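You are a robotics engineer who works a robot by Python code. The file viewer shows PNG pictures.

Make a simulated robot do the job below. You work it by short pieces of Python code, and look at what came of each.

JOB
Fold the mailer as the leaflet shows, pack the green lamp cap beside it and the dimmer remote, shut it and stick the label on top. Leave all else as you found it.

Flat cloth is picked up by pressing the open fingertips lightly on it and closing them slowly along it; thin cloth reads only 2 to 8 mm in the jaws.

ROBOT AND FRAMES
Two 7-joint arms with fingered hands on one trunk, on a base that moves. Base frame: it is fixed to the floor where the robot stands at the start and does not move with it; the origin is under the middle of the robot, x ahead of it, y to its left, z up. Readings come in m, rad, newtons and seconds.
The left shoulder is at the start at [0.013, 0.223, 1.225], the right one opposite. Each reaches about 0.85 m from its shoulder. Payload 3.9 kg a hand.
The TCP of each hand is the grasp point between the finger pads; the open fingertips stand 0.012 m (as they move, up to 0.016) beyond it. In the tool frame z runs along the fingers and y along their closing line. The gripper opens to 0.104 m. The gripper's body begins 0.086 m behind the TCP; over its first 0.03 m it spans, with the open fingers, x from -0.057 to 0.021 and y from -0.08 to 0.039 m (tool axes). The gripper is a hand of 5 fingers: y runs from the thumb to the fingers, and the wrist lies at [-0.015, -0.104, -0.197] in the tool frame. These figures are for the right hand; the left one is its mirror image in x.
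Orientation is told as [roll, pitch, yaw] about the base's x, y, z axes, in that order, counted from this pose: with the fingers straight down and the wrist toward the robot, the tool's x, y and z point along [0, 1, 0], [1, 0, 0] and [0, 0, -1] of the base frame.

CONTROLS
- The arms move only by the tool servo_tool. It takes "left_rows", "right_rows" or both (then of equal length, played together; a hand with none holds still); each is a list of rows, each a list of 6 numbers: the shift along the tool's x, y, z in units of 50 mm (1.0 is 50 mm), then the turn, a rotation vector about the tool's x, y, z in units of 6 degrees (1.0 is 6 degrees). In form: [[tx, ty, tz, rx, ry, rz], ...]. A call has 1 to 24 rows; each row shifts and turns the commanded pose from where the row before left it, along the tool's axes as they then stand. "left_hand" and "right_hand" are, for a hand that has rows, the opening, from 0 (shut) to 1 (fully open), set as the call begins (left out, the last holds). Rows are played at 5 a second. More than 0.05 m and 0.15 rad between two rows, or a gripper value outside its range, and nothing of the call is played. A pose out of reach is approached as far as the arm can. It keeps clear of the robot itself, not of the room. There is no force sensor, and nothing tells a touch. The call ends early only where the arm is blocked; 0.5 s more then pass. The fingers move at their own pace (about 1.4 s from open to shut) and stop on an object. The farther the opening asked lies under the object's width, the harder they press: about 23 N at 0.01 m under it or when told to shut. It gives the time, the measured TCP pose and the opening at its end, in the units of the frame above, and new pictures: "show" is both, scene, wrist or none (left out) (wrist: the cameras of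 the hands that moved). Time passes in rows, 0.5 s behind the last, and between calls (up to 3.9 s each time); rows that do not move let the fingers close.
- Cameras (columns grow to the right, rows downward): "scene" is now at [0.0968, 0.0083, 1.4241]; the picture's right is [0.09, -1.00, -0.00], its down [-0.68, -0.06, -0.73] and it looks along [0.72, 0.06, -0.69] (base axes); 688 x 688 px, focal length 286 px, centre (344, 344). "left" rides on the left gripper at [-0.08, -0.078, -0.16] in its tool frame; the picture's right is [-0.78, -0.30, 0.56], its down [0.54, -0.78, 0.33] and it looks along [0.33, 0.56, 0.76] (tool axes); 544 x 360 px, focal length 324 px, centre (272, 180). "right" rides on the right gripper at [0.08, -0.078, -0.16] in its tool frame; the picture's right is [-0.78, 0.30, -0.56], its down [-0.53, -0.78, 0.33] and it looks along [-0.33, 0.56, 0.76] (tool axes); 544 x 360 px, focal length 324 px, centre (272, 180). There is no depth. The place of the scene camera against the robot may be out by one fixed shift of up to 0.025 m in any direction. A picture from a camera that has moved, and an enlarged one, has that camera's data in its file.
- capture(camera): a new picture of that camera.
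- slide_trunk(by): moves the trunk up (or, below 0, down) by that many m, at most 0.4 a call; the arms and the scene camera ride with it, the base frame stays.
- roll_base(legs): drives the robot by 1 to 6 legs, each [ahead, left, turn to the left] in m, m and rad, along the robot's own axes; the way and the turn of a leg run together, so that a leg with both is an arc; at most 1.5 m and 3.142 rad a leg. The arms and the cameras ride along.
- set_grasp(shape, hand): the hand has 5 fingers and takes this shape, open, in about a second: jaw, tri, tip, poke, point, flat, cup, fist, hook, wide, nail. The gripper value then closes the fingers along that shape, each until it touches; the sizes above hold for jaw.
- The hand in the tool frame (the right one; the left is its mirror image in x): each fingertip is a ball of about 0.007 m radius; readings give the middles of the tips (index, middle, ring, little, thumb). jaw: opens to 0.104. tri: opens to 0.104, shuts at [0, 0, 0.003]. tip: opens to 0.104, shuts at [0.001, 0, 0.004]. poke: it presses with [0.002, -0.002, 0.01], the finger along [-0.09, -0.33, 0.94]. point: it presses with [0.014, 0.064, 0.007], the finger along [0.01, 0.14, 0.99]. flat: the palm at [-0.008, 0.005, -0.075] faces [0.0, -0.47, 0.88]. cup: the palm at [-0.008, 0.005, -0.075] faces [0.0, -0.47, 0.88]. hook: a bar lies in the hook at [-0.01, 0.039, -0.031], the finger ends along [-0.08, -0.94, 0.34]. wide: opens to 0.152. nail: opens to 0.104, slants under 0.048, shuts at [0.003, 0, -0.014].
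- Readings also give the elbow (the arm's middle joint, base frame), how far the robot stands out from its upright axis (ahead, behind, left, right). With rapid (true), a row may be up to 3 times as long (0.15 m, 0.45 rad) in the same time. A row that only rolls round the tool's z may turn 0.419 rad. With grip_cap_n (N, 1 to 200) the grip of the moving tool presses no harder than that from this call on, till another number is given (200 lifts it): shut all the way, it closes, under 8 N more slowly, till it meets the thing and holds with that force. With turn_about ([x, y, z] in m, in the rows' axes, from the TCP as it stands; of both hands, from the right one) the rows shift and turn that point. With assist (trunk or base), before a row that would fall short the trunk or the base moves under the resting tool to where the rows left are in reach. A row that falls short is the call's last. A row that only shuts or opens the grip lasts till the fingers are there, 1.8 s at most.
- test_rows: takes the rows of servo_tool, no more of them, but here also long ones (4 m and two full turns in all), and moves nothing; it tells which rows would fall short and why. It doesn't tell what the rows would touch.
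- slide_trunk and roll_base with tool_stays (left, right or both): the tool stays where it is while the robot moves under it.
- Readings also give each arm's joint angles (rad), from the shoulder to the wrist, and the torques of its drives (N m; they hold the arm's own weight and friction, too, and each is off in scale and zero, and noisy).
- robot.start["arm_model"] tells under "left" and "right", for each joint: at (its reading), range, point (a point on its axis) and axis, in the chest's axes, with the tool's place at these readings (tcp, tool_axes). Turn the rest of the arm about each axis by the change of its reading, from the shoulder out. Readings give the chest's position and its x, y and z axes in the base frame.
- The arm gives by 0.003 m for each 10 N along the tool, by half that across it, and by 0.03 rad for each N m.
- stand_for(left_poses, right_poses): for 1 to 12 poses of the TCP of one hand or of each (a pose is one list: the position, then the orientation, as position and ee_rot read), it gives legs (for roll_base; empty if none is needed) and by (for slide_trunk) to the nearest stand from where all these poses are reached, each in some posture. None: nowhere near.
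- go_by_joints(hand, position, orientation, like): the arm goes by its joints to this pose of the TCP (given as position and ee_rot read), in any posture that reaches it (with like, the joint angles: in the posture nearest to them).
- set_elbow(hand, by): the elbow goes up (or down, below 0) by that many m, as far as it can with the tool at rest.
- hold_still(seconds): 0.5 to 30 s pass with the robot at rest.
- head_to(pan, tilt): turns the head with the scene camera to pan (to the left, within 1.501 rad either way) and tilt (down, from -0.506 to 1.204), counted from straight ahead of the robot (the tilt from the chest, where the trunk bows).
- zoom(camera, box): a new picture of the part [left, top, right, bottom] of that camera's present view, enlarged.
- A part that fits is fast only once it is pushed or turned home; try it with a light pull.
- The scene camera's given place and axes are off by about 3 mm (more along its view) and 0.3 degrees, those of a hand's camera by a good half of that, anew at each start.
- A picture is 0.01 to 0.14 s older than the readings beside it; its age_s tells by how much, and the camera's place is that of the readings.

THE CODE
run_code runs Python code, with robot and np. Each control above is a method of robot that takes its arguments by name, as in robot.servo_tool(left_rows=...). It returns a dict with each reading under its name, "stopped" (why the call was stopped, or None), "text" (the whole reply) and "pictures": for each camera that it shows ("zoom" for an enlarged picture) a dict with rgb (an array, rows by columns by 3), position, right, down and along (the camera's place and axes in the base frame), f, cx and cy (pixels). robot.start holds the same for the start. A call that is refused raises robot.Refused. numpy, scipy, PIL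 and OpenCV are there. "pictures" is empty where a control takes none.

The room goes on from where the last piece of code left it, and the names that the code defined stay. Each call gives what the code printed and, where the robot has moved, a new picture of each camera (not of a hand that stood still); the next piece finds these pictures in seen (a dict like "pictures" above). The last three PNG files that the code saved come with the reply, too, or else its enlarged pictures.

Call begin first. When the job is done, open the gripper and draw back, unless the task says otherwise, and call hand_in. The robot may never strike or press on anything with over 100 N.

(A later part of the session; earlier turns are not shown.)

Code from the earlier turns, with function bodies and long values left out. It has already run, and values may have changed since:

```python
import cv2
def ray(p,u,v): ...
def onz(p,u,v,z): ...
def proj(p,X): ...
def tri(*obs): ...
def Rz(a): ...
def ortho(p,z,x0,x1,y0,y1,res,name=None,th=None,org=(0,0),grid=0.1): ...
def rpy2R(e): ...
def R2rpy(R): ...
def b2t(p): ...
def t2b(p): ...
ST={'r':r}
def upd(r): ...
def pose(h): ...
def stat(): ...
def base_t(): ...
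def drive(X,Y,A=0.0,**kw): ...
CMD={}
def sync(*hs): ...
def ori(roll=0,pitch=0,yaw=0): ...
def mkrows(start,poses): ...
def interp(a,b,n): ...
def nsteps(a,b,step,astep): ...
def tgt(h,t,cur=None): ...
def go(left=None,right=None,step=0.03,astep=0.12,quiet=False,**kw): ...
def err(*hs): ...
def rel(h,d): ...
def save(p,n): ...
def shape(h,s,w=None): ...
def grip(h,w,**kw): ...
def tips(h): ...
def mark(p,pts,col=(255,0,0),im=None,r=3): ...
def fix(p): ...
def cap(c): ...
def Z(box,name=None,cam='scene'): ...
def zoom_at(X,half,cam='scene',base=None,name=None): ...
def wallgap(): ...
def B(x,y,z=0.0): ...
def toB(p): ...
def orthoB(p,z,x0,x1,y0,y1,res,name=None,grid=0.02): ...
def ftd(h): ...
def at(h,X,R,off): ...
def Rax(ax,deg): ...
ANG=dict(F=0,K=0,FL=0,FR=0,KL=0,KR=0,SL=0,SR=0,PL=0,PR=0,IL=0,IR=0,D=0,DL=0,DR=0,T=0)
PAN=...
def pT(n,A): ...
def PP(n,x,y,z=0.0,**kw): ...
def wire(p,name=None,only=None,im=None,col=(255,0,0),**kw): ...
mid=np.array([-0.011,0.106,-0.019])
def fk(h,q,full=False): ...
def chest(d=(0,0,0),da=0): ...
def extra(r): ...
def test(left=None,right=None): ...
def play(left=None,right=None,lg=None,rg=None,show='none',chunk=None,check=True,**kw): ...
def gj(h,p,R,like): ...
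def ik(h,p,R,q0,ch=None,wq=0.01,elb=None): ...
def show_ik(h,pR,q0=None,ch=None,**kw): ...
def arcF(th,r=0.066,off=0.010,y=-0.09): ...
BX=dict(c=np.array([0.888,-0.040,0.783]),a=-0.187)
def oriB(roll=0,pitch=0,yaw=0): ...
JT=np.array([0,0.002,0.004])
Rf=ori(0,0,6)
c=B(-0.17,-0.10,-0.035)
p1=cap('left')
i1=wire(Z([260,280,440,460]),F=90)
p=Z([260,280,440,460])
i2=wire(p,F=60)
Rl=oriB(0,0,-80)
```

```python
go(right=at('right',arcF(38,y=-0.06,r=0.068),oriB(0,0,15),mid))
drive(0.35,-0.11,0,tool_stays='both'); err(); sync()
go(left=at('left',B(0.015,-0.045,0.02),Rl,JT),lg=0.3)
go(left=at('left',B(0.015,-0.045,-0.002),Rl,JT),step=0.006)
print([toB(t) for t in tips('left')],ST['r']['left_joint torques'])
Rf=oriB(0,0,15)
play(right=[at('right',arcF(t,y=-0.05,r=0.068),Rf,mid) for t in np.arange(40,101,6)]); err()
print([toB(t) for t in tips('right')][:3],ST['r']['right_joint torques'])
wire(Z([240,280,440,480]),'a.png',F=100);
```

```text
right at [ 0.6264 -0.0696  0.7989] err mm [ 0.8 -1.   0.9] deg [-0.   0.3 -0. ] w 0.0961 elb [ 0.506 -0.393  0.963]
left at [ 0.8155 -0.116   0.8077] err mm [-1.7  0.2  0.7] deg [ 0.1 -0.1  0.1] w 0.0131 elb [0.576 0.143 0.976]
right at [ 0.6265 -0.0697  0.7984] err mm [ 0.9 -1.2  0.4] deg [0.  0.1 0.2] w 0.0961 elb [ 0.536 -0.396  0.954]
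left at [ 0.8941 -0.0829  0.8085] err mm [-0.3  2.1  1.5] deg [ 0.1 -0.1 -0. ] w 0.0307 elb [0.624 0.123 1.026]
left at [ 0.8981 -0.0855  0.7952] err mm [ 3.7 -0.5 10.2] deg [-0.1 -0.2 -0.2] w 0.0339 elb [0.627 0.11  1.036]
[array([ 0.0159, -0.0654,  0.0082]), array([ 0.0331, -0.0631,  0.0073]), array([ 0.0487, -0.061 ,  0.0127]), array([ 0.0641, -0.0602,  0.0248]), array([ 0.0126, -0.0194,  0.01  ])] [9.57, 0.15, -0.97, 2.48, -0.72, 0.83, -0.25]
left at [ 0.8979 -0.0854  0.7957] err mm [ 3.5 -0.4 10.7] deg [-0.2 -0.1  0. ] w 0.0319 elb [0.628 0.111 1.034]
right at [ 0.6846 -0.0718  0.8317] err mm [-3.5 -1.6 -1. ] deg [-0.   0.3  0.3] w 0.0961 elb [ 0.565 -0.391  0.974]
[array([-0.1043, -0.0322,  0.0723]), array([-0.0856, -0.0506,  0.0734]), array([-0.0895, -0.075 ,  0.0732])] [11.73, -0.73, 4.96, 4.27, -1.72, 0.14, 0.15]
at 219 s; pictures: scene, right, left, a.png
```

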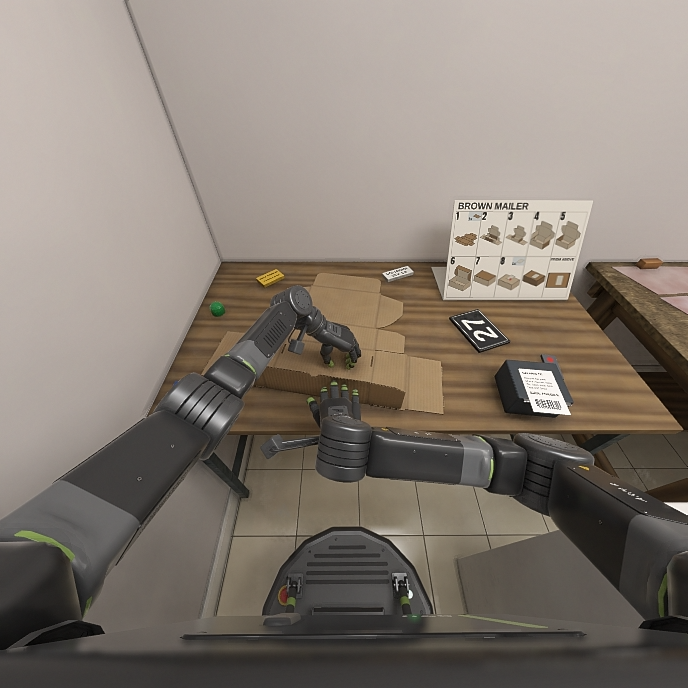

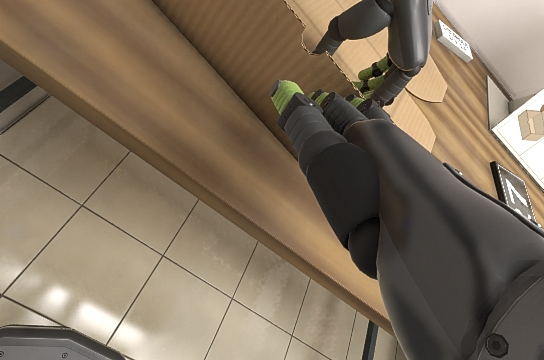

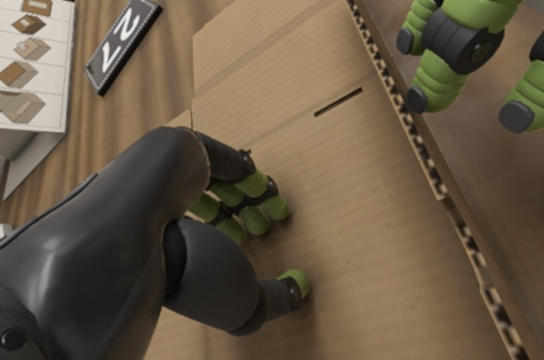

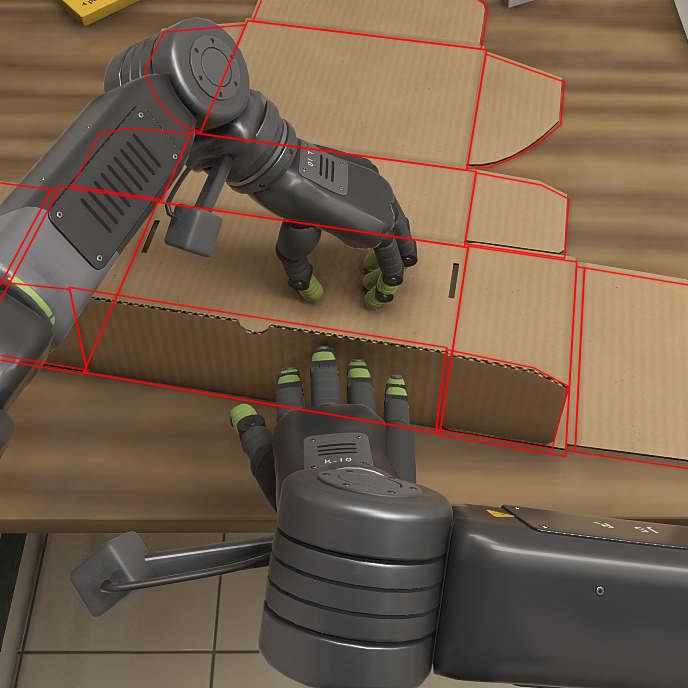

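```python
play(right=[at('right',arcF(t,y=-0.05,r=0.068),Rf,mid) for t in np.arange(104,125,4)]); err()
print([toB(t) for t in tips('right')][:3],ST['r']['right_joint torques'])
p=Z([260,290,430,460]); i1=wire(p,F=120); wire(p,im=i1,only=['F','FR'],col=(0,255,0),F=130)
play(right=[at('right',arcF(t,y=-0.05,r=0.068),Rf,mid) for t in np.arange(115,54,-10)]); err()
p=Z([260,290,430,460])
i2=wire(p,F=80); wire(p,im=i2,only=['F','FR'],col=(0,255,0),F=90)
save(np.hstack([i1,i2]),'a.png')
```

```text
left at [ 0.8979 -0.0858  0.7957] err mm [ 3.5 -0.8 10.7] deg [ 0.1 -0.3 -0. ] w 0.0325 elb [0.627 0.112 1.034]
right at [ 0.7118 -0.0762  0.828 ] err mm [-3.6 -0.9  2. ] deg [ 0.1 -0.7  0.4] w 0.0961 elb [ 0.571 -0.399  0.98 ]
[array([-0.0772, -0.0315,  0.0703]), array([-0.0611, -0.0497,  0.0666]), array([-0.0633, -0.0744,  0.07  ])] [10.72, -0.84, 3.91, 3.04, -1.03, 0.19, 0.09]
left at [ 0.8968 -0.0845  0.7946] err mm [2.4 0.5 9.6] deg [ 0.1 -0.3 -0. ] w 0.031 elb [0.629 0.112 1.034]
right at [ 0.6392 -0.0625  0.8138] err mm [-0.6 -1.5 -0.2] deg [-0.   0.1  0.3] w 0.0961 elb [ 0.545 -0.384  0.958]
at 223 s; pictures: scene, right, a.png
```

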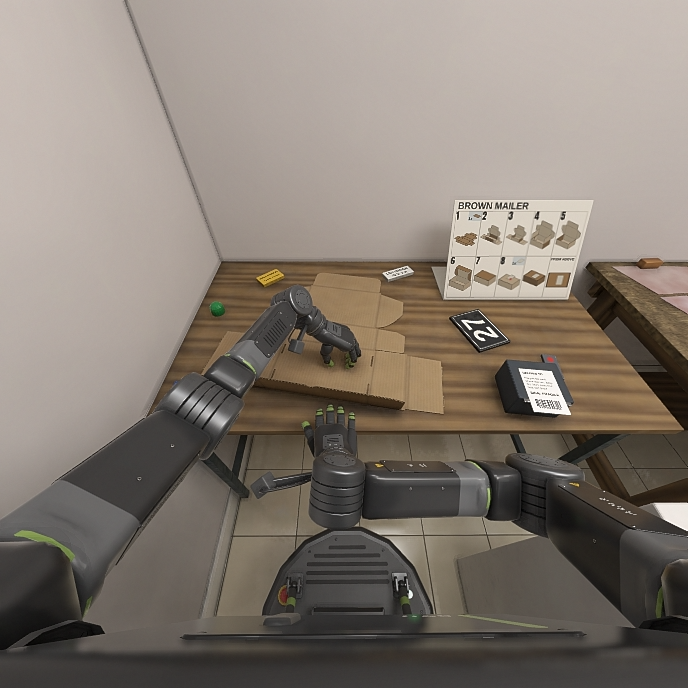

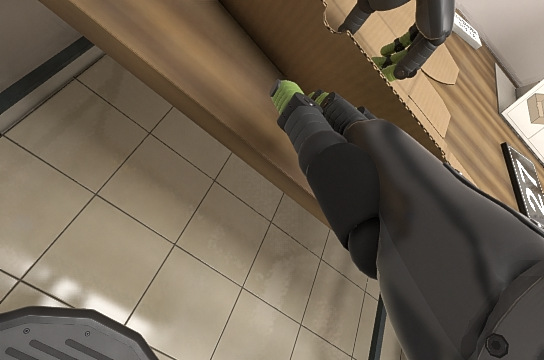

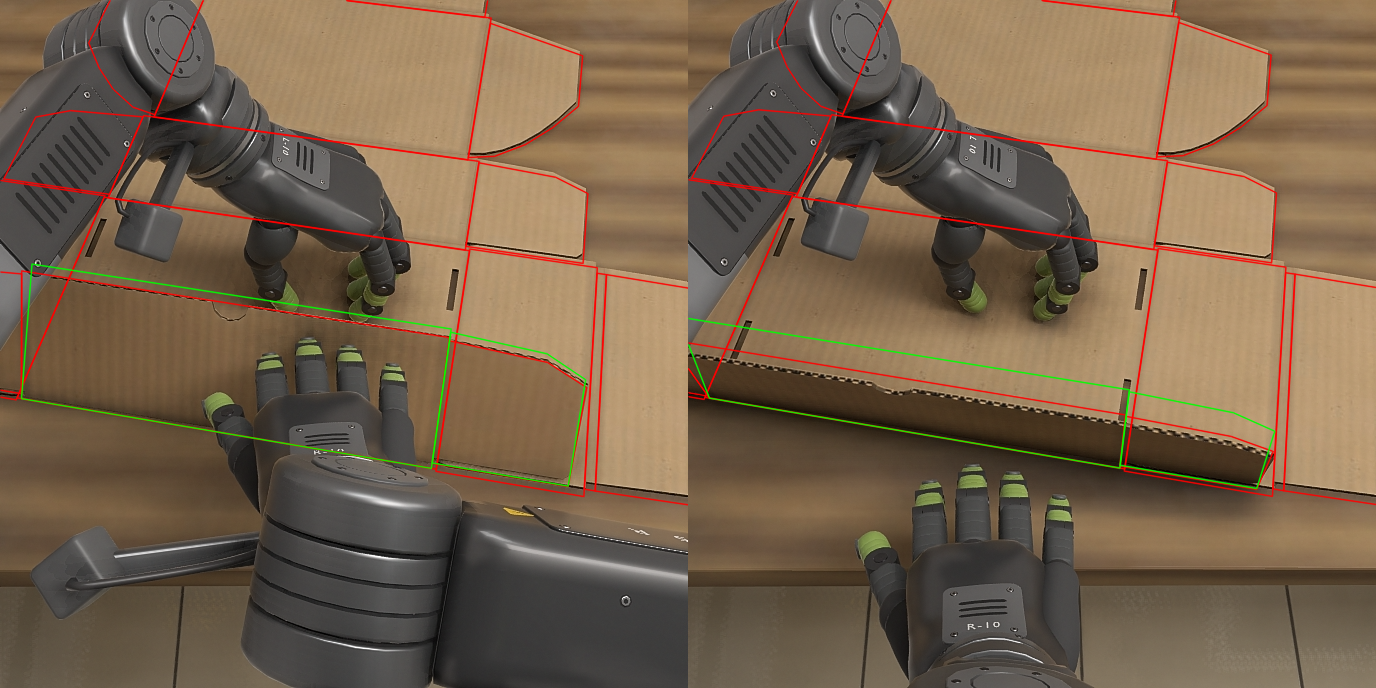

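```python
play(right=[at('right',arcF(t,y=-0.05,r=0.068),Rf,mid) for t in list(np.arange(65,126,10))+[130,134,138,141]]); err()
print([toB(t) for t in tips('right')][:3],ST['r']['right_joint torques'])
p=Z([260,290,430,460]); i1=wire(p,F=135,only=['F','FR'])
play(right=[at('right',arcF(t,y=-0.05,r=0.068),Rf,mid) for t in np.arange(135,59,-10)]); err()
p=Z([260,290,430,460])
i2=wire(p,F=80); wire(p,im=i2,only=['F','FR'],col=(0,255,0),F=90)
save(np.hstack([i1,i2]),'a.png')
```

```text
left at [ 0.8969 -0.0841  0.7945] err mm [2.6 0.9 9.5] deg [ 0.1 -0.3 -0. ] w 0.0317 elb [0.629 0.112 1.034]
right at [ 0.7302 -0.078   0.817 ] err mm [-1.8  0.5  2.4] deg [ 0.  -0.5  0.2] w 0.0961 elb [ 0.572 -0.395  0.981]
[array([-0.0586, -0.0301,  0.059 ]), array([-0.044 , -0.0482,  0.0534]), array([-0.0449, -0.073 ,  0.0588])] [10.81, -0.09, 4.23, 4.28, -0.98, 0.3, 0.03]
left at [ 0.8968 -0.0853  0.7946] err mm [ 2.4 -0.3  9.6] deg [ 0.1 -0.3 -0. ] w 0.0324 elb [0.628 0.112 1.033]
right at [ 0.6484 -0.0634  0.8236] err mm [-0.7 -0.6  2.2] deg [-0.   0.1  0.2] w 0.0961 elb [ 0.551 -0.383  0.962]
at 228 s; pictures: scene, right, a.png
```

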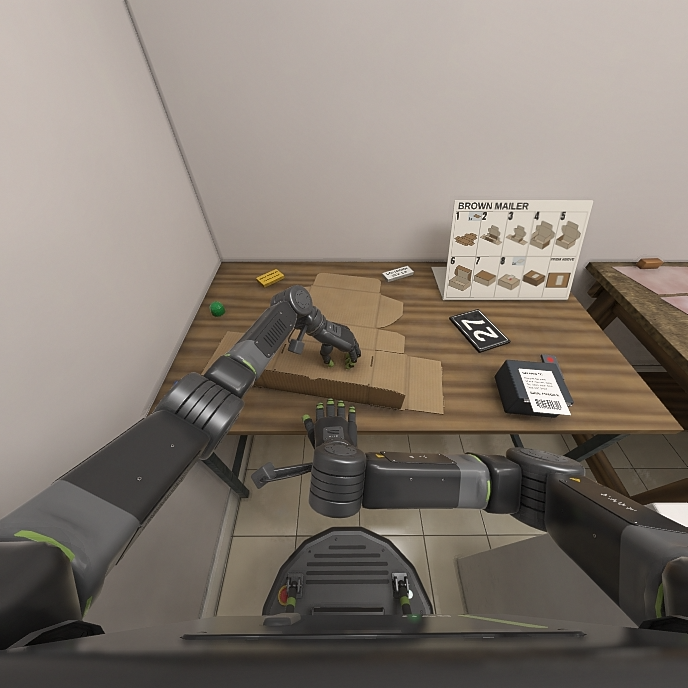

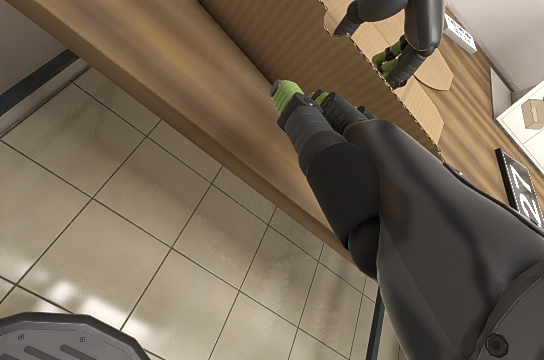

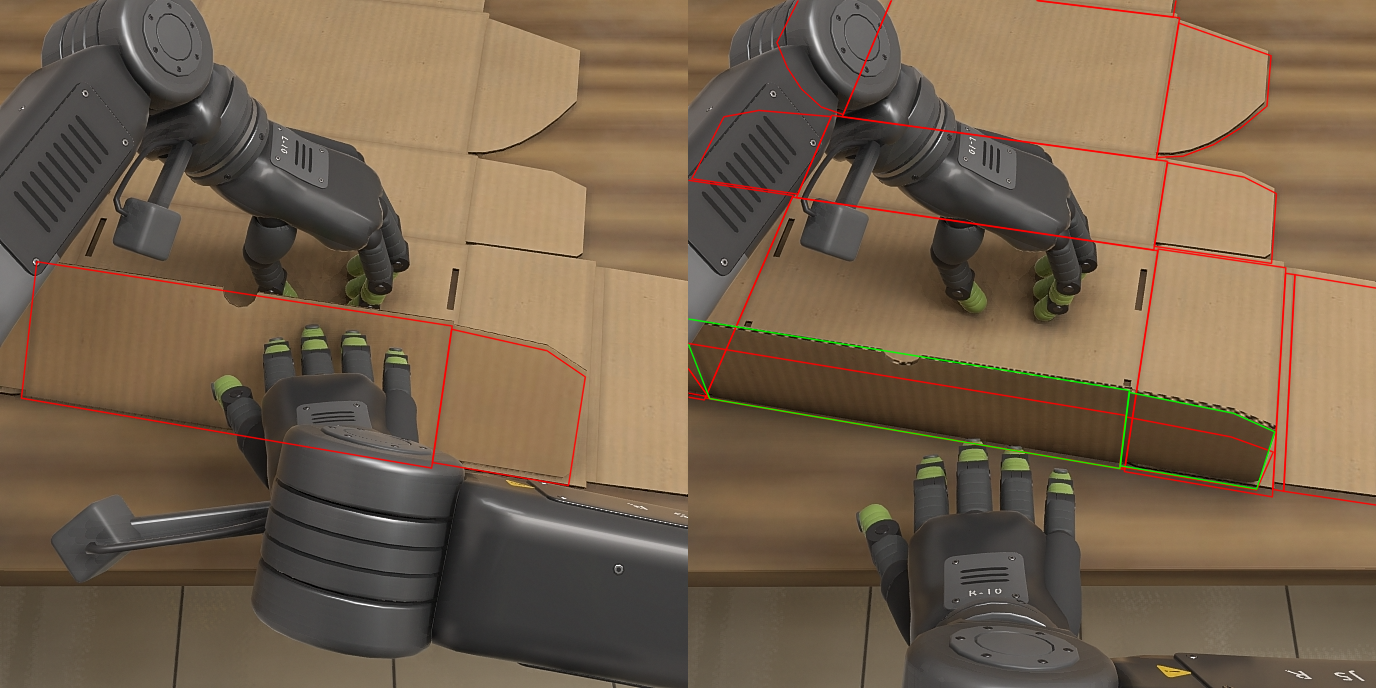

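```python
ANG['F']=89
go(left=rel('left',[0,0,0.11]))
go(left=((0.80,0.17,0.93),ori(0,0,-20)))
go(right=rel('right',[0.0,0,0.08]))
shape('right','jaw'); upd(robot.hold_still(seconds=0.5)); grip('right',0.5); play(right=[CMD['right']]*3)
OBS={'strip':[(0.782,0.255),(0.843,0.255),(0.843,0.345),(0.782,0.345)],'driver':[(1.273,-0.255),(1.305,-0.238),(1.345,-0.335),(1.315,-0.355)],
 'fix':[(1.24,0.185),(1.29,0.12),(1.33,0.16),(1.275,0.225)],'cap':[(1.09,0.29),(1.135,0.29),(1.135,0.335),(1.09,0.335)],'sign':[(1.08,-0.43),(0.96,-0.47),(0.99,-0.58),(1.12,-0.54)]}
def clear(c,a):
    old=dict(BX); BX.update(c=np.array([c[0],c[1],0.783]),a=a); out={}
    pts=[]
    for n in PAN:
        P=[PP(n,x,y) for x,y in PAN[n][3]]
        for i in range(len(P)): pts+=[P[i]+(P[i-1]-P[i])*k/12 for k in range(12)]
    pts=[q for q in pts if q[2]<0.83]; BX.update(old)
    return {k:round(min(-cv2.pointPolygonTest(np.array(v,np.float32),(float(q[0]),float(q[1])),True) for q in pts),3) for k,v in OBS.items()}
WAY=[((0.889,-0.040),-0.187),((0.875,-0.065),-0.187),((0.865,-0.09),-0.12),((0.80,-0.09),0.0)]
for (c0,a0),(c1,a1) in zip(WAY,WAY[1:]):
    for k in (0.5,1): print(clear(np.array(c0)*(1-k)+np.array(c1)*k,a0*(1-k)+a1*k))
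Rp=oriB(0,0,0)
go(right=(B(-0.088,-0.04,0.13),Rp))
wire(Z([210,240,450,480]),'a.png');
```

```text
left at [ 0.8924 -0.0839  0.8938] err mm [-2.   1.1 -1.2] deg [ 0.2 -0.  -0. ] w 0.0319 elb [0.631 0.132 1.039]
elbow near wall 0.03482804925338823
 -> 0.08763627856139233
left at [0.8015 0.1704 0.9316] err mm [1.5 0.4 1.6] deg [-0.2 -0.  -0.2] w 0.0318 elb [0.468 0.244 0.944]
right at [ 0.6471 -0.0641  0.9002] err mm [-2.  -1.3 -1.2] deg [-0.   0.2  0.2] w 0.0961 elb [ 0.574 -0.365  0.974]
{'strip': 0.013, 'driver': 0.011, 'fix': 0.07, 'cap': 0.083, 'sign': 0.107}
{'strip': 0.009, 'driver': 0.005, 'fix': 0.084, 'cap': 0.096, 'sign': 0.101}
{'strip': 0.007, 'driver': 0.004, 'fix': 0.092, 'cap': 0.112, 'sign': 0.088}
{'strip': 0.02, 'driver': 0.004, 'fix': 0.101, 'cap': 0.13, 'sign': 0.076}
{'strip': 0.024, 'driver': 0.038, 'fix': 0.123, 'cap': 0.171, 'sign': 0.087}
{'strip': 0.028, 'driver': 0.074, 'fix': 0.119, 'cap': 0.177, 'sign': 0.1}
right at [ 0.7932 -0.0653  0.9114] err mm [-0.9 -2.3 -1.6] deg [-0.1  0.2  0.3] w 0.0515 elb [ 0.611 -0.338  1.01 ]
at 243 s; pictures: scene, right, left, a.png
```

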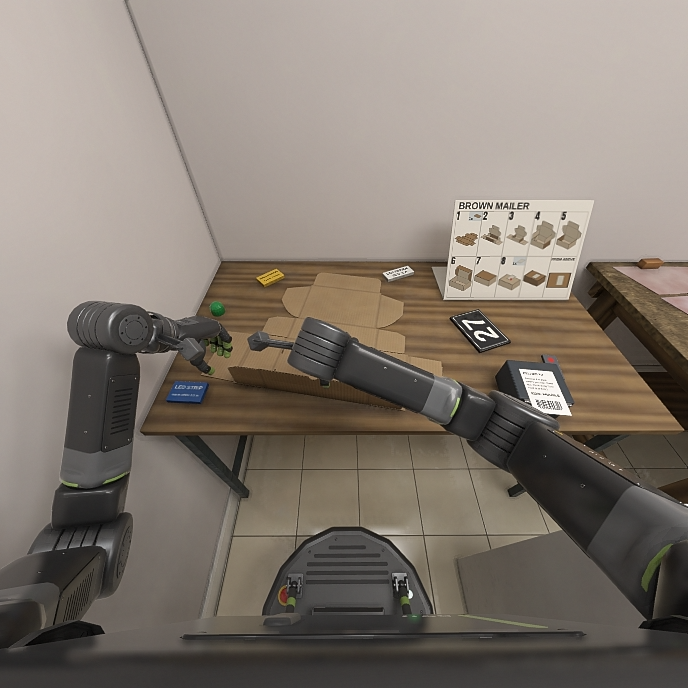

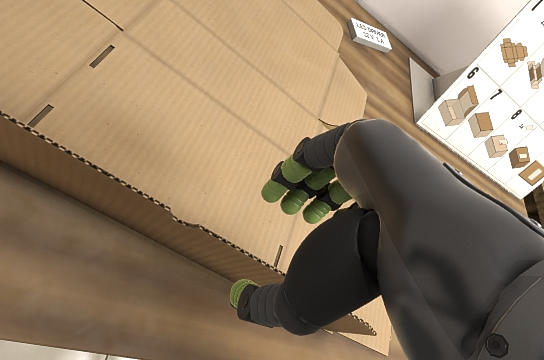

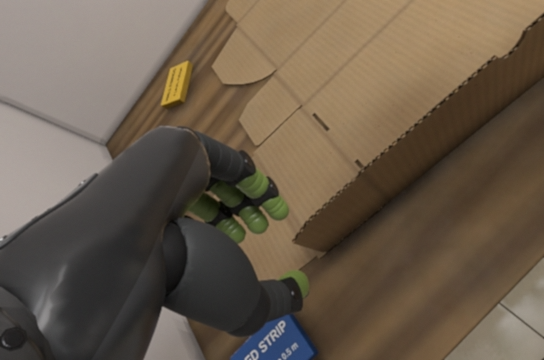

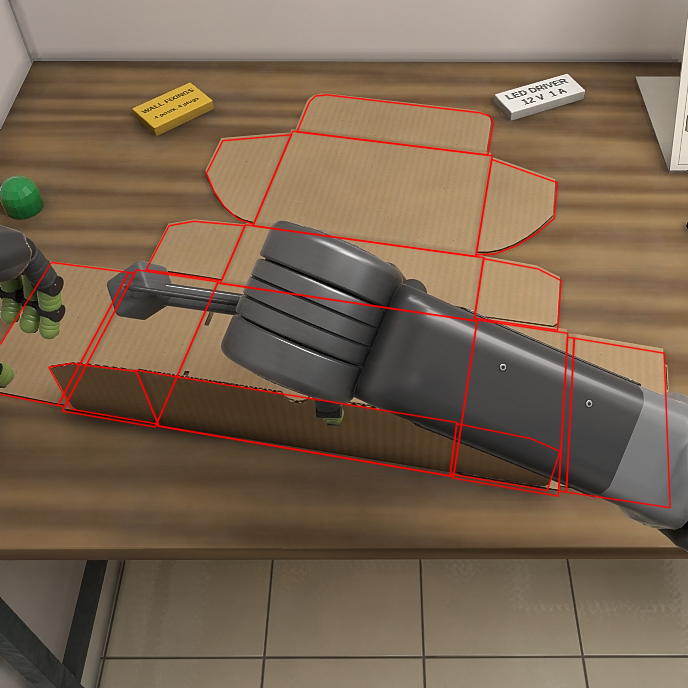

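```python
go(right=(B(-0.088,-0.04,0.05),Rp),step=0.02)
grip('right',0); play(right=[CMD['right']]*5); err('right')
G=np.array([-0.088,-0.04,0.05])
def carry(c,a,**kw):
    BX.update(c=np.array([c[0],c[1],0.783]),a=a)
    go(right=(B(*G),oriB()),step=0.006,astep=0.02,**kw)
carry((0.878,-0.062),-0.187)
wire(Z([190,240,470,480]),'a.png');
```

```text
right at [ 0.7925 -0.0625  0.8328] err mm [-1.6  0.4 -0.2] deg [-0.3  0.1  0.3] w 0.0515 elb [ 0.59  -0.343  0.986]
right at [ 0.7925 -0.0627  0.8331] err mm [-1.6  0.2  0.1] deg [-0.1 -0.   0.5] w 0.0001 elb [ 0.59  -0.343  0.986]
right at [ 0.7846 -0.0849  0.8334] err mm [0.5 0.  0.4] deg [-0.1 -0.   0.5] w 0.0001 elb [ 0.585 -0.366  0.988]
at 250 s; pictures: scene, right, a.png
```

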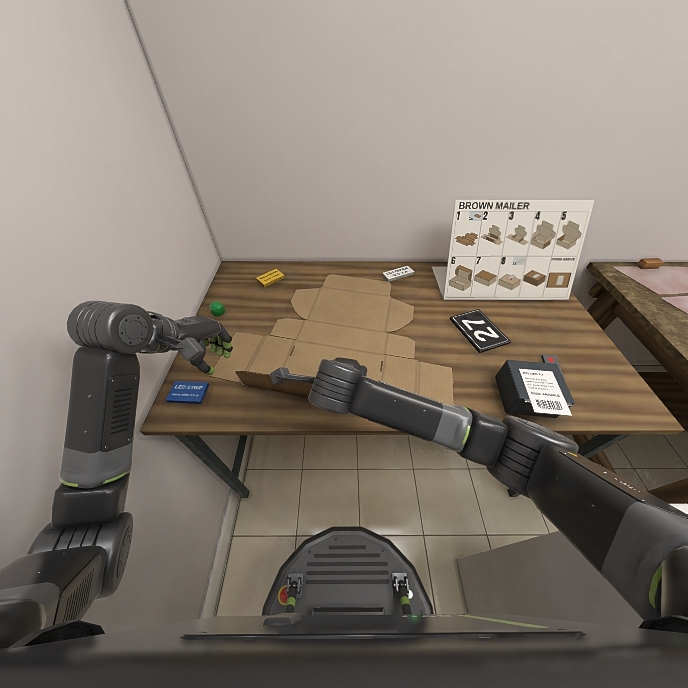

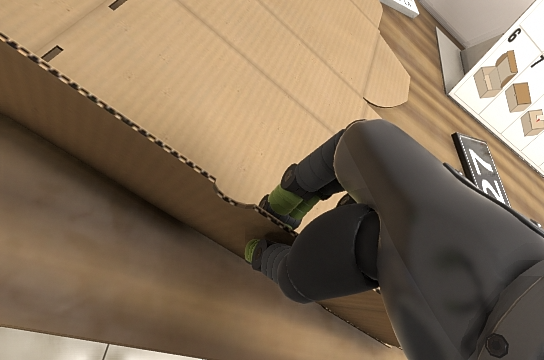

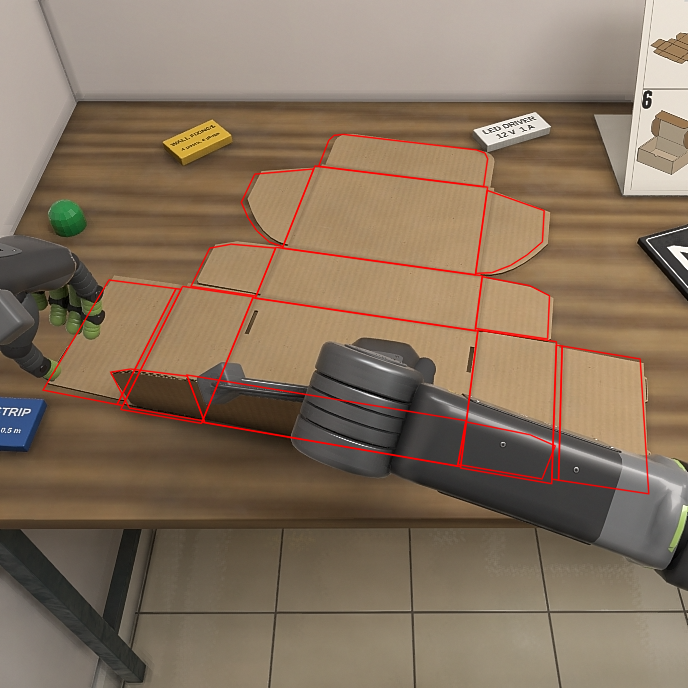

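```python
carry((0.866,-0.078),-0.13)
carry((0.855,-0.09),-0.06)
carry((0.80,-0.09),0.01)
grip('right',0.5); play(right=[CMD['right']]*2)
go(right=rel('right',[0,0,0.09]))
go(right=((0.78,-0.38,0.97),ori(0,0,10)))
PC=Z([200,240,480,520],'b.png')
im=ortho(PC,0.783,0.60,1.40,-0.48,0.40,0.001,'a.png',grid=0.05);
```

```text
right at [ 0.7726 -0.1058  0.8338] err mm [-1.   0.4  0.8] deg [-0.3 -0.2  0.1] w 0.0001 elb [ 0.578 -0.394  0.983]
right at [ 0.7648 -0.1227  0.8339] err mm [0.  1.9 0.9] deg [ 0.  -0.2  0.2] w 0.0001 elb [ 0.567 -0.418  0.984]
right at [ 0.7105 -0.1306  0.8329] err mm [-2.   0.3 -0.1] deg [-0.2  0.1  0.1] w 0.0001 elb [ 0.549 -0.441  0.98 ]
right at [ 0.7135 -0.1301  0.9247] err mm [1.1 0.8 1.7] deg [-0.2  0.1  0.1] w 0.0506 elb [ 0.583 -0.426  1.003]
right at [ 0.7761 -0.3822  0.9721] err mm [-3.9 -2.2  2.1] deg [ 0.  -0.1 -0.2] w 0.0506 elb [ 0.466 -0.627  1.126]
at 261 s; pictures: scene, right, b.png, a.png
```

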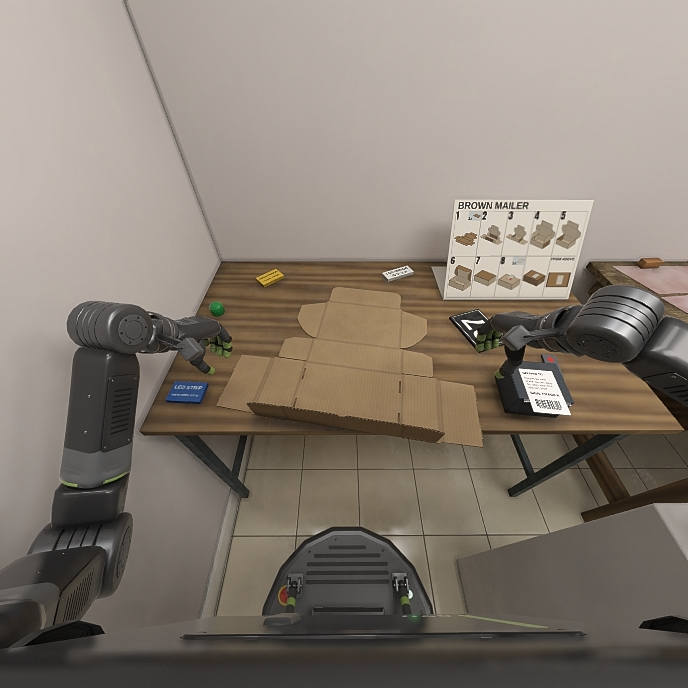

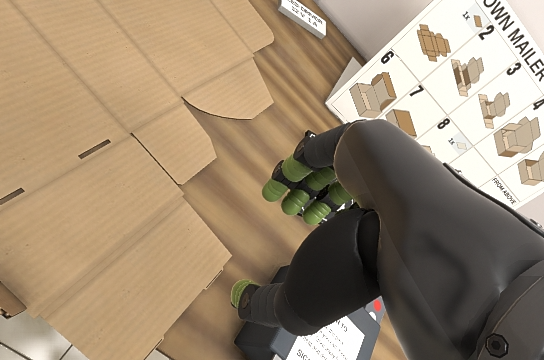

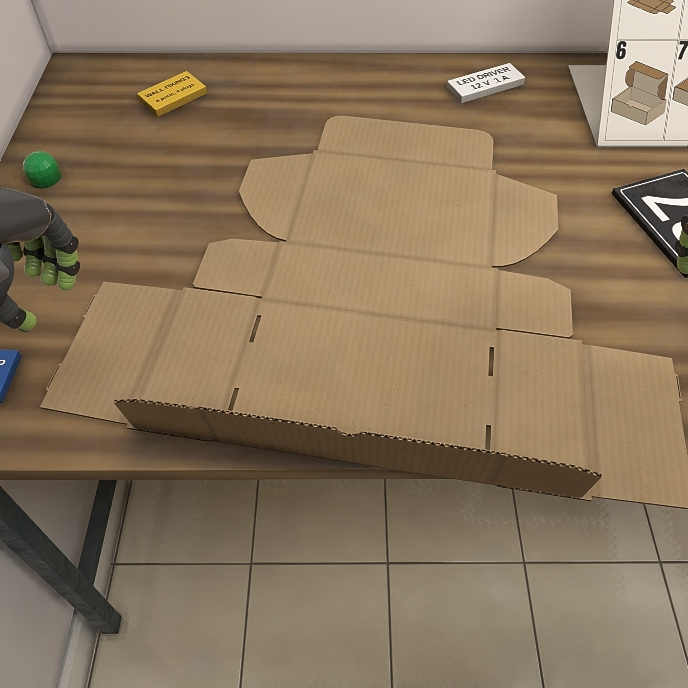

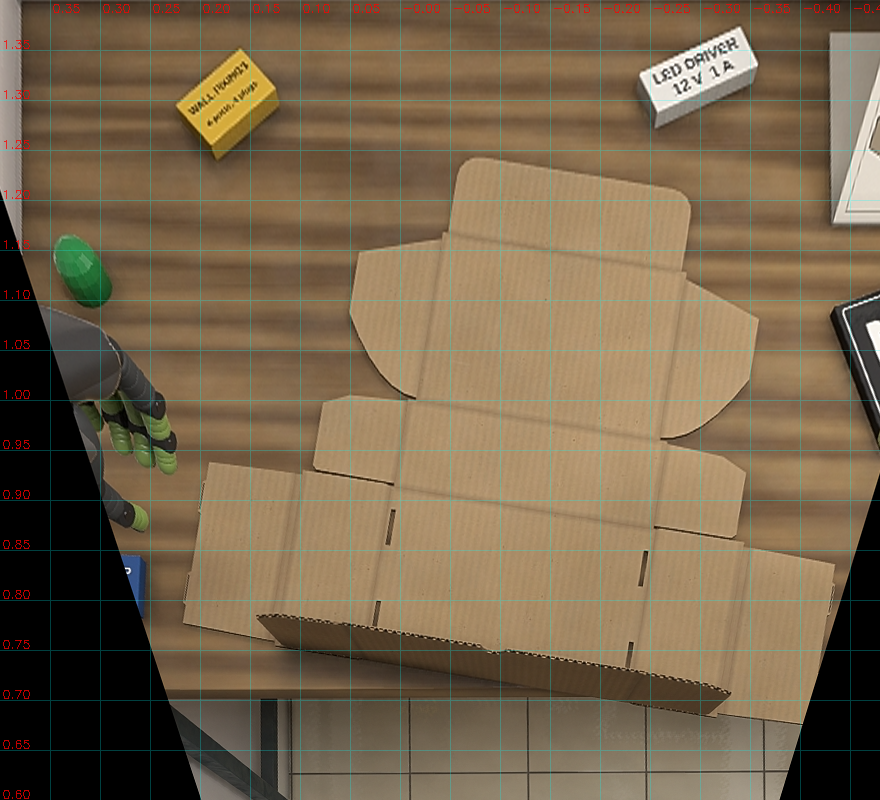

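```python
BX=dict(c=np.array([0.8068,-0.1096,0.783]),a=-0.160)
GL=np.array([-0.088,0.108,0.055]); GR=np.array([-0.088,-0.108,0.055])
up=np.array([0,0,0.075])
print(test(left=[(B(*(GL+up)),oriB())],right=[(B(*(GR+up)),oriB())]))
go(left=(B(*(GL+up)),oriB()),lg=0.5)
go(right=(B(*(GR+up)),oriB()))
stat()
wire(Z([200,240,480,520]),'a.png');
```

```text
{}
left at [0.7387 0.0097 0.9154] err mm [ 1.5 -1.3  2.4] deg [ 0.1  0.  -0.2] w 0.0501 elb [0.452 0.18  0.916]
right at [ 0.6986 -0.2038  0.9145] err mm [-4.1 -1.6  1.5] deg [ 0.2 -0.1  0. ] w 0.0506 elb [ 0.549 -0.478  0.997]
left p [0.7384 0.0128 0.9146] rpy [ 0.1  0.1 -9.4] w 0.0501 jaw elb [0.45  0.18  0.916] q [0.234, 0.227, -0.419, 2.258, 0.113, -1.742, 0.36]
right p [ 0.6986 -0.2038  0.9145] rpy [ 0.2 -0.1 -9.2] w 0.0506 jaw elb [ 0.549 -0.478  0.997] q [0.663, 0.52, -1.11, 2.327, 0.208, -1.939, 1.353]
base [ 0.3497 -0.1048] 0.005 chest [ 0.3233 -0.1094  1.2252] t 267.0 out [0.458, 0.342, 0.355, 0.443] trunk [-0.34, 0.051]
at 267 s; pictures: scene, right, left, a.png
```

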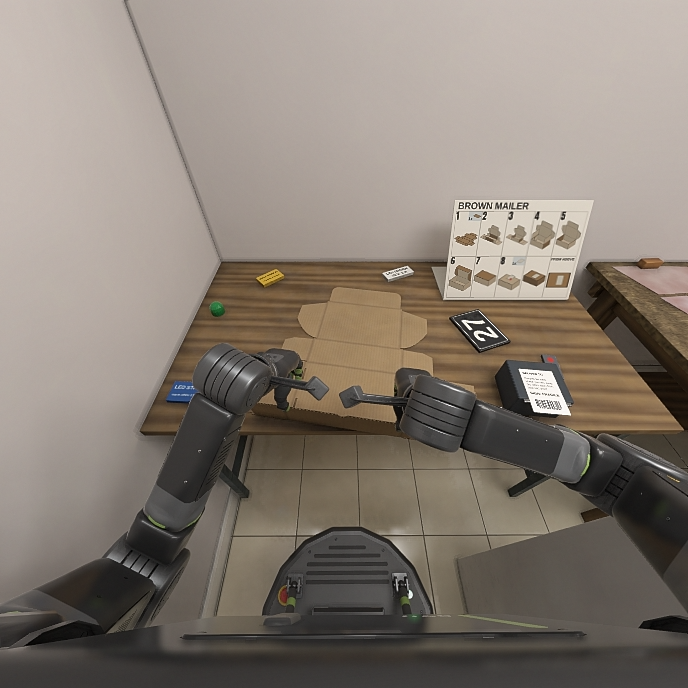

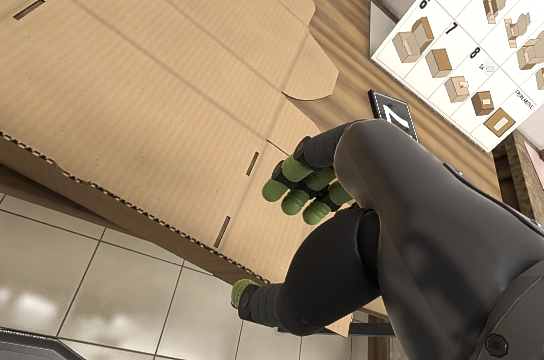

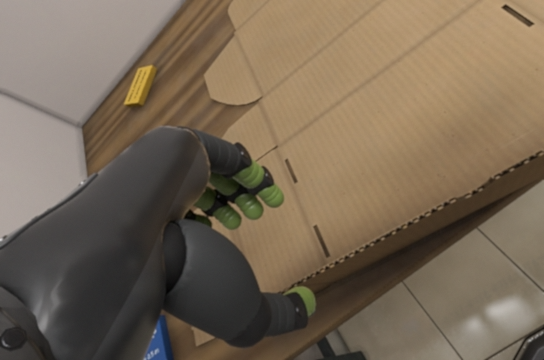

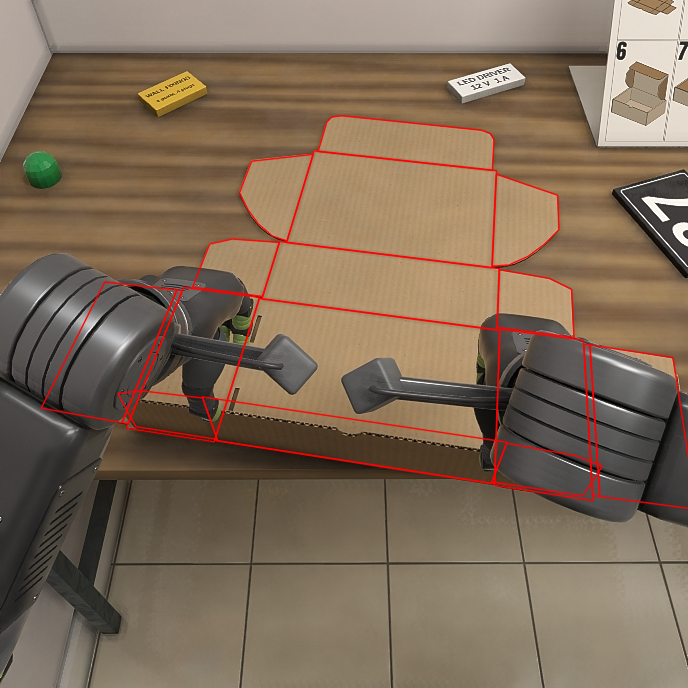

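```python
ANG['F']=83
GL[0]=GR[0]=-0.092
go(left=(B(*GL),oriB()),right=(B(*GR),oriB()),step=0.02)
play(left=[CMD['left']]*6,right=[CMD['right']]*6,lg=0,rg=0); err()
BX.update(c=np.array([0.805,-0.10,0.783]),a=0.0)
go(left=(B(*GL),oriB()),right=(B(*GR),oriB()),step=0.006,astep=0.015)
play(left=[CMD['left']]*4,right=[CMD['right']]*4,lg=0.4,rg=0.4)
go(left=rel('left',[0,0,0.08]),right=rel('right',[0,0,0.08]))
go(left=((0.80,0.17,0.93),ori(0,0,-10)),right=((0.80,-0.38,0.97),ori(0,0,10)))
PC=Z([200,240,480,520]); wire(PC,'b.png')
im=ortho(PC,0.783,0.60,1.40,-0.48,0.40,0.001,'a.png',grid=0.05);
```

```text
left at [0.7334 0.0137 0.8384] err mm [0.2 2.1 0.4] deg [ 0.1  0.  -0.2] w 0.0501 elb [0.401 0.192 0.91 ]
right at [ 0.6941 -0.2029  0.8375] err mm [-4.7 -1.3 -0.5] deg [ 0.2 -0.3  0. ] w 0.0506 elb [ 0.517 -0.492  0.982]
left at [0.7335 0.0138 0.8386] err mm [0.3 2.2 0.6] deg [ 0.  -0.1 -0.5] w 0.0 elb [0.404 0.193 0.911]
right at [ 0.6968 -0.2031  0.8382] err mm [-2.  -1.5  0.2] deg [ 0.1 -0.3  0.1] w 0.0001 elb [ 0.518 -0.492  0.985]
left at [0.7145 0.0102 0.8381] err mm [1.5 2.2 0.1] deg [ 0.1 -0.3 -0.3] w 0.0 elb [0.382 0.172 0.903]
right at [ 0.7132 -0.208   0.8377] err mm [ 0.2 -0.  -0.3] deg [-0.3 -0.1  0.3] w 0.0001 elb [ 0.52 -0.51  1.  ]
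left at [0.7149 0.009  0.9173] err mm [ 1.9  1.  -0.7] deg [ 0.1 -0.1 -0.1] w 0.0423 elb [0.441 0.168 0.911]
right at [ 0.7095 -0.2095  0.919 ] err mm [-3.5 -1.5  1. ] deg [-0.2 -0.1  0.1] w 0.0397 elb [ 0.551 -0.51   1.022]
left at [0.8031 0.1711 0.9287] err mm [ 3.1  1.1 -1.3] deg [ 0.1  0.3 -0.3] w 0.0423 elb [0.46  0.269 0.953]
right at [ 0.7999 -0.3813  0.9719] err mm [-0.1 -1.3  1.9] deg [-0.1 -0.   0.3] w 0.0397 elb [ 0.484 -0.621  1.126]
at 282 s; pictures: scene, right, left, b.png, a.png
```

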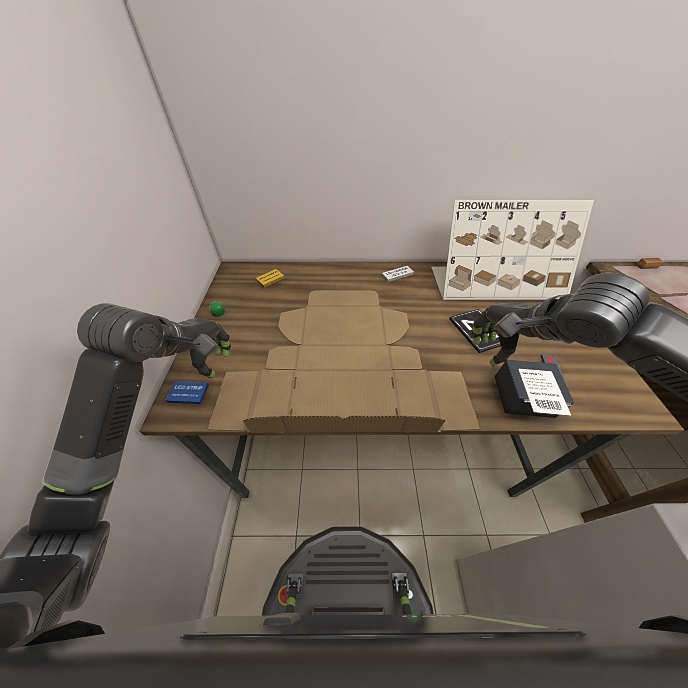

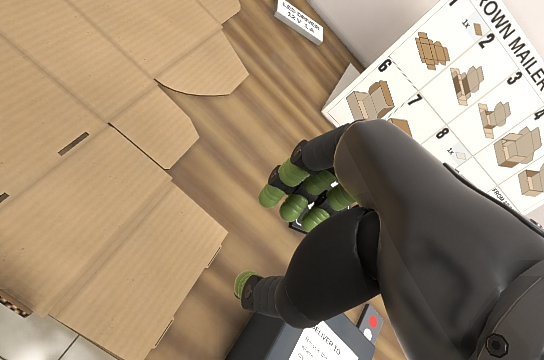

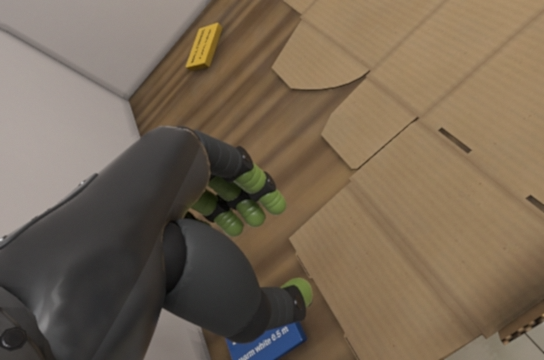

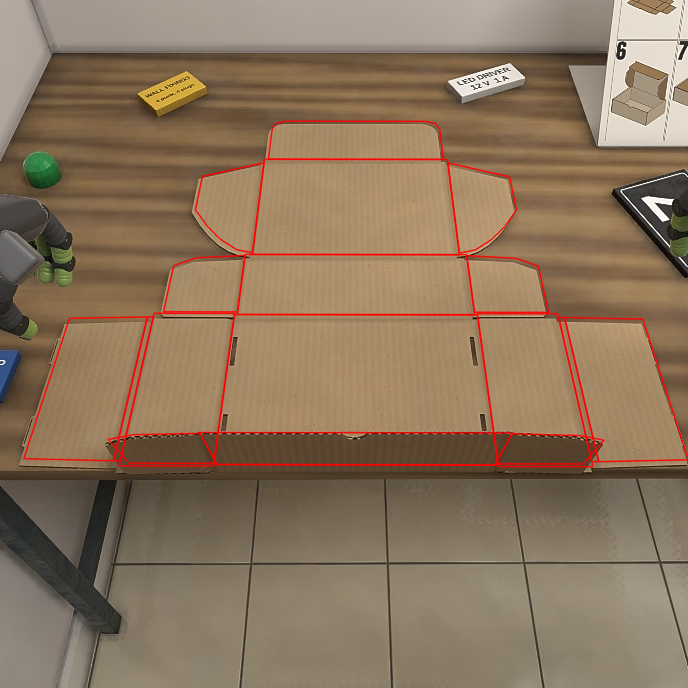

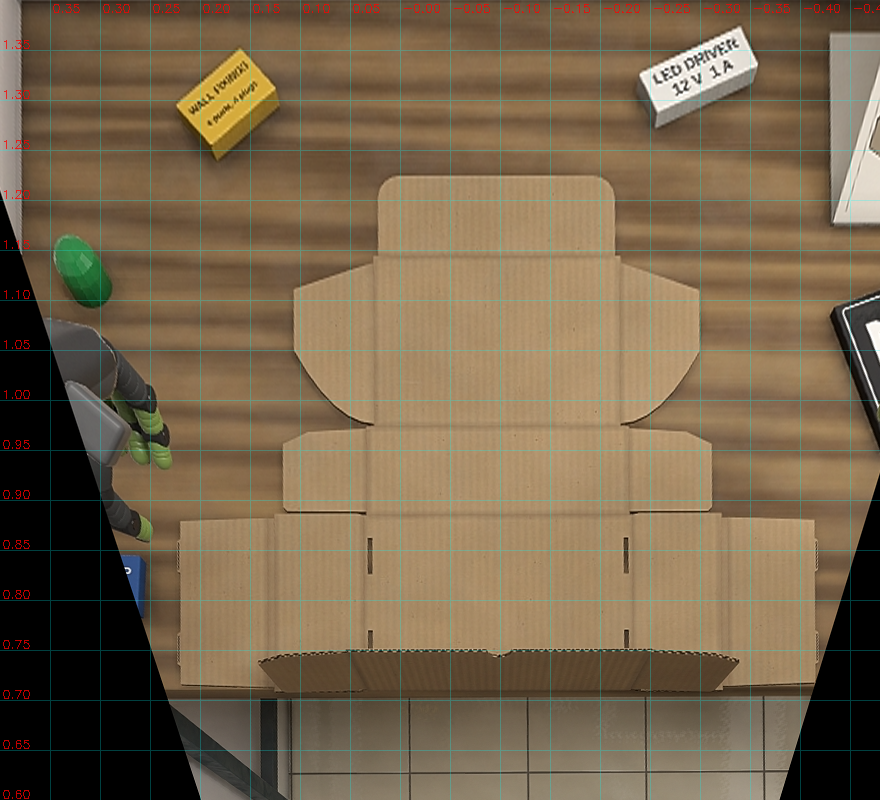

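```python
BX=dict(c=np.array([0.7987,-0.098,0.783]),a=0.0); ANG['F']=88
go(left=((0.80,0.02,0.95),ori(0,0,-25)),lg=0.15)
go(right=((0.88,-0.30,0.97),ori(0,0,30)))
drive(0.44,-0.11,0); sync()
Rl=oriB(0,0,-25)
go(left=at('left',B(0.04,-0.055,0.06),Rl,JT))
go(left=at('left',B(0.04,-0.055,0.015),Rl,JT),step=0.015)
go(left=at('left',B(0.04,-0.055,0.0),Rl,JT),step=0.005)
print([toB(t) for t in tips('left')],ST['r']['left_joint torques'])
shape('right','nail'); upd(robot.hold_still(seconds=0.5)); grip('right',0.44); play(right=[CMD['right']]*5)
print(ftd('right'))
TN=ftd('right')[4].copy()
Rn=oriB(0,-15,49)
go(right=at('right',B(0.198,-0.190,0.04),Rn,TN))
stat()
```

```text
left at [0.8024 0.0186 0.9499] err mm [ 2.4 -1.4 -0.1] deg [-0.  -0.  -0.3] w 0.0149 elb [0.521 0.207 0.955]
right at [ 0.8794 -0.3     0.9685] err mm [-0.6  0.  -1.5] deg [-0.1  0.2  0.1] w 0.0397 elb [ 0.569 -0.554  1.1  ]
left at [ 0.8362 -0.154   0.8512] err mm [-0.7 -1.9  4.2] deg [ 0.1  0.2 -0.2] w 0.0148 elb [0.607 0.152 0.943]
left at [ 0.8366 -0.1526  0.8039] err mm [-0.3 -0.4  1.9] deg [ 0.1  0.2 -0.2] w 0.0148 elb [0.591 0.154 0.929]
left at [ 0.8365 -0.1531  0.7946] err mm [-0.4 -1.   7.6] deg [-0.1  0.2 -0.2] w 0.0168 elb [0.587 0.156 0.931]
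[array([ 0.0492, -0.0667,  0.0081]), array([ 0.0565, -0.0519,  0.0075]), array([ 0.0624, -0.0371,  0.0113]), array([ 0.0718, -0.0238,  0.0234]), array([ 0.022 , -0.048 ,  0.0085])] [5.68, -0.76, 0.22, 1.73, -0.3, 0.15, -0.11]
[[ 0.0008  0.0297 -0.0141]
 [-0.0089 -0.0039 -0.047 ]
 [-0.0251 -0.0069 -0.0549]
 [-0.0359 -0.0073 -0.0615]
 [ 0.0012 -0.0313 -0.0139]]
right at [ 1.0197 -0.2643  0.8195] err mm [-0.1 -1.   1.8] deg [ 0.3 -0.  -0.1] w 0.0445 elb [ 0.656 -0.504  1.026]
left p [ 0.8368 -0.1536  0.7941] rpy [ -0.2  -0.2 -25.3] w 0.0163 jaw elb [0.587 0.154 0.932] q [0.394, 0.195, -0.955, 1.785, 0.086, -1.286, 0.59]
right p [ 1.0197 -0.2643  0.8195] rpy [  0.2 -15.2  48.9] w 0.0445 nail elb [ 0.656 -0.504  1.026] q [0.756, 0.574, -0.89, 1.227, 1.428, -0.675, -0.688]
base [ 0.4409 -0.1145] -0.004 chest [ 0.4137 -0.1164  1.2273] t 300.2 out [0.627, 0.342, 0.337, 0.468] trunk [-0.34, 0.051]
at 300 s; pictures: scene, right, left
```

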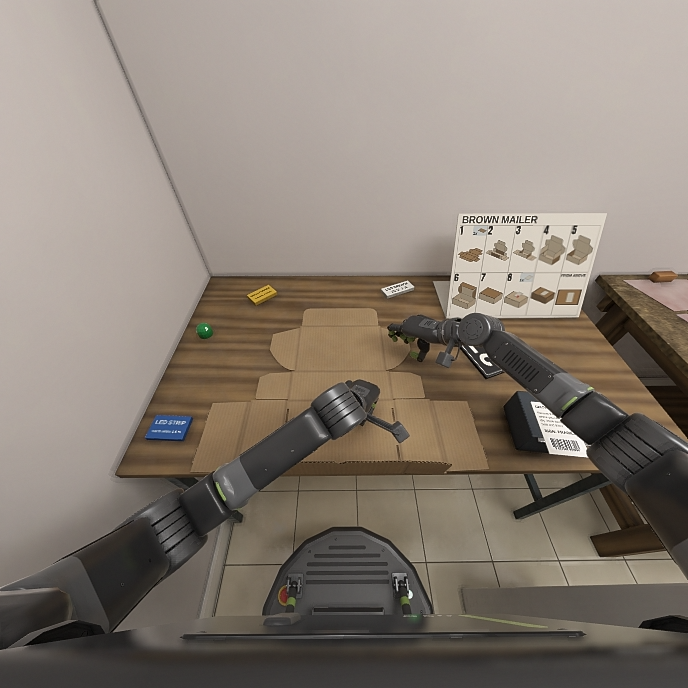

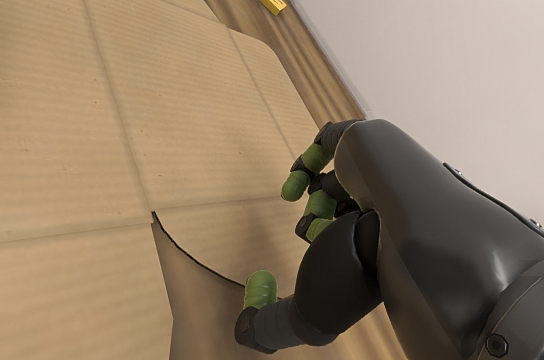

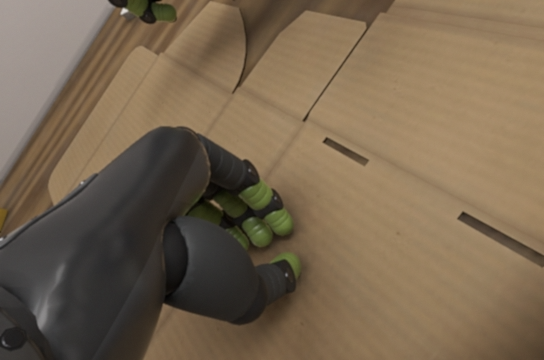

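```python
go(right=at('right',B(0.200,-0.190,0.014),Rn,TN),step=0.01)
for z in (0.010,0.007,0.004,0.002):
    go(right=at('right',B(0.200,-0.190,z),Rn,TN),quiet=True)
    print(z,((pose('right')[0]-CMD['right'][0])*1000).round(1),toB(tips('right')[4]),ftd('right')[4],ST['r']['right_joint torques'])
zoom_at(B(0.21,-0.18,0.01),45,name='a.png');
```

```text
right at [ 1.0208 -0.263   0.7926] err mm [-1.   0.3  0.9] deg [ 0.3 -0.  -0.1] w 0.0445 elb [ 0.653 -0.488  1.014]
0.01 [-1.1 -0.1  0.9] [ 0.1988 -0.19    0.0109] [ 0.0012 -0.0313 -0.0139] [13.69, 3.39, 4.77, 4.28, 0.32, 0.86, -0.08]
0.007 [-0.7 -0.7  0.4] [ 0.1993 -0.1907  0.0073] [ 0.0012 -0.0313 -0.0139] [14.11, 3.35, 4.5, 4.58, 0.31, 0.83, 0.03]
0.004 [-0.6 -0.5 -0.9] [ 0.1994 -0.1905  0.0031] [ 0.0012 -0.0313 -0.0139] [14.7, 4.42, 4.25, 3.94, 0.12, 0.65, 0.11]
0.002 [-1.1  1.   1.4] [ 0.1996 -0.1886  0.0051] [ 0.001  -0.0301 -0.0154] [12.55, 4.17, 3.61, 4.33, 0.11, 0.57, 0.08]
at 304 s; pictures: scene, right, a.png
```

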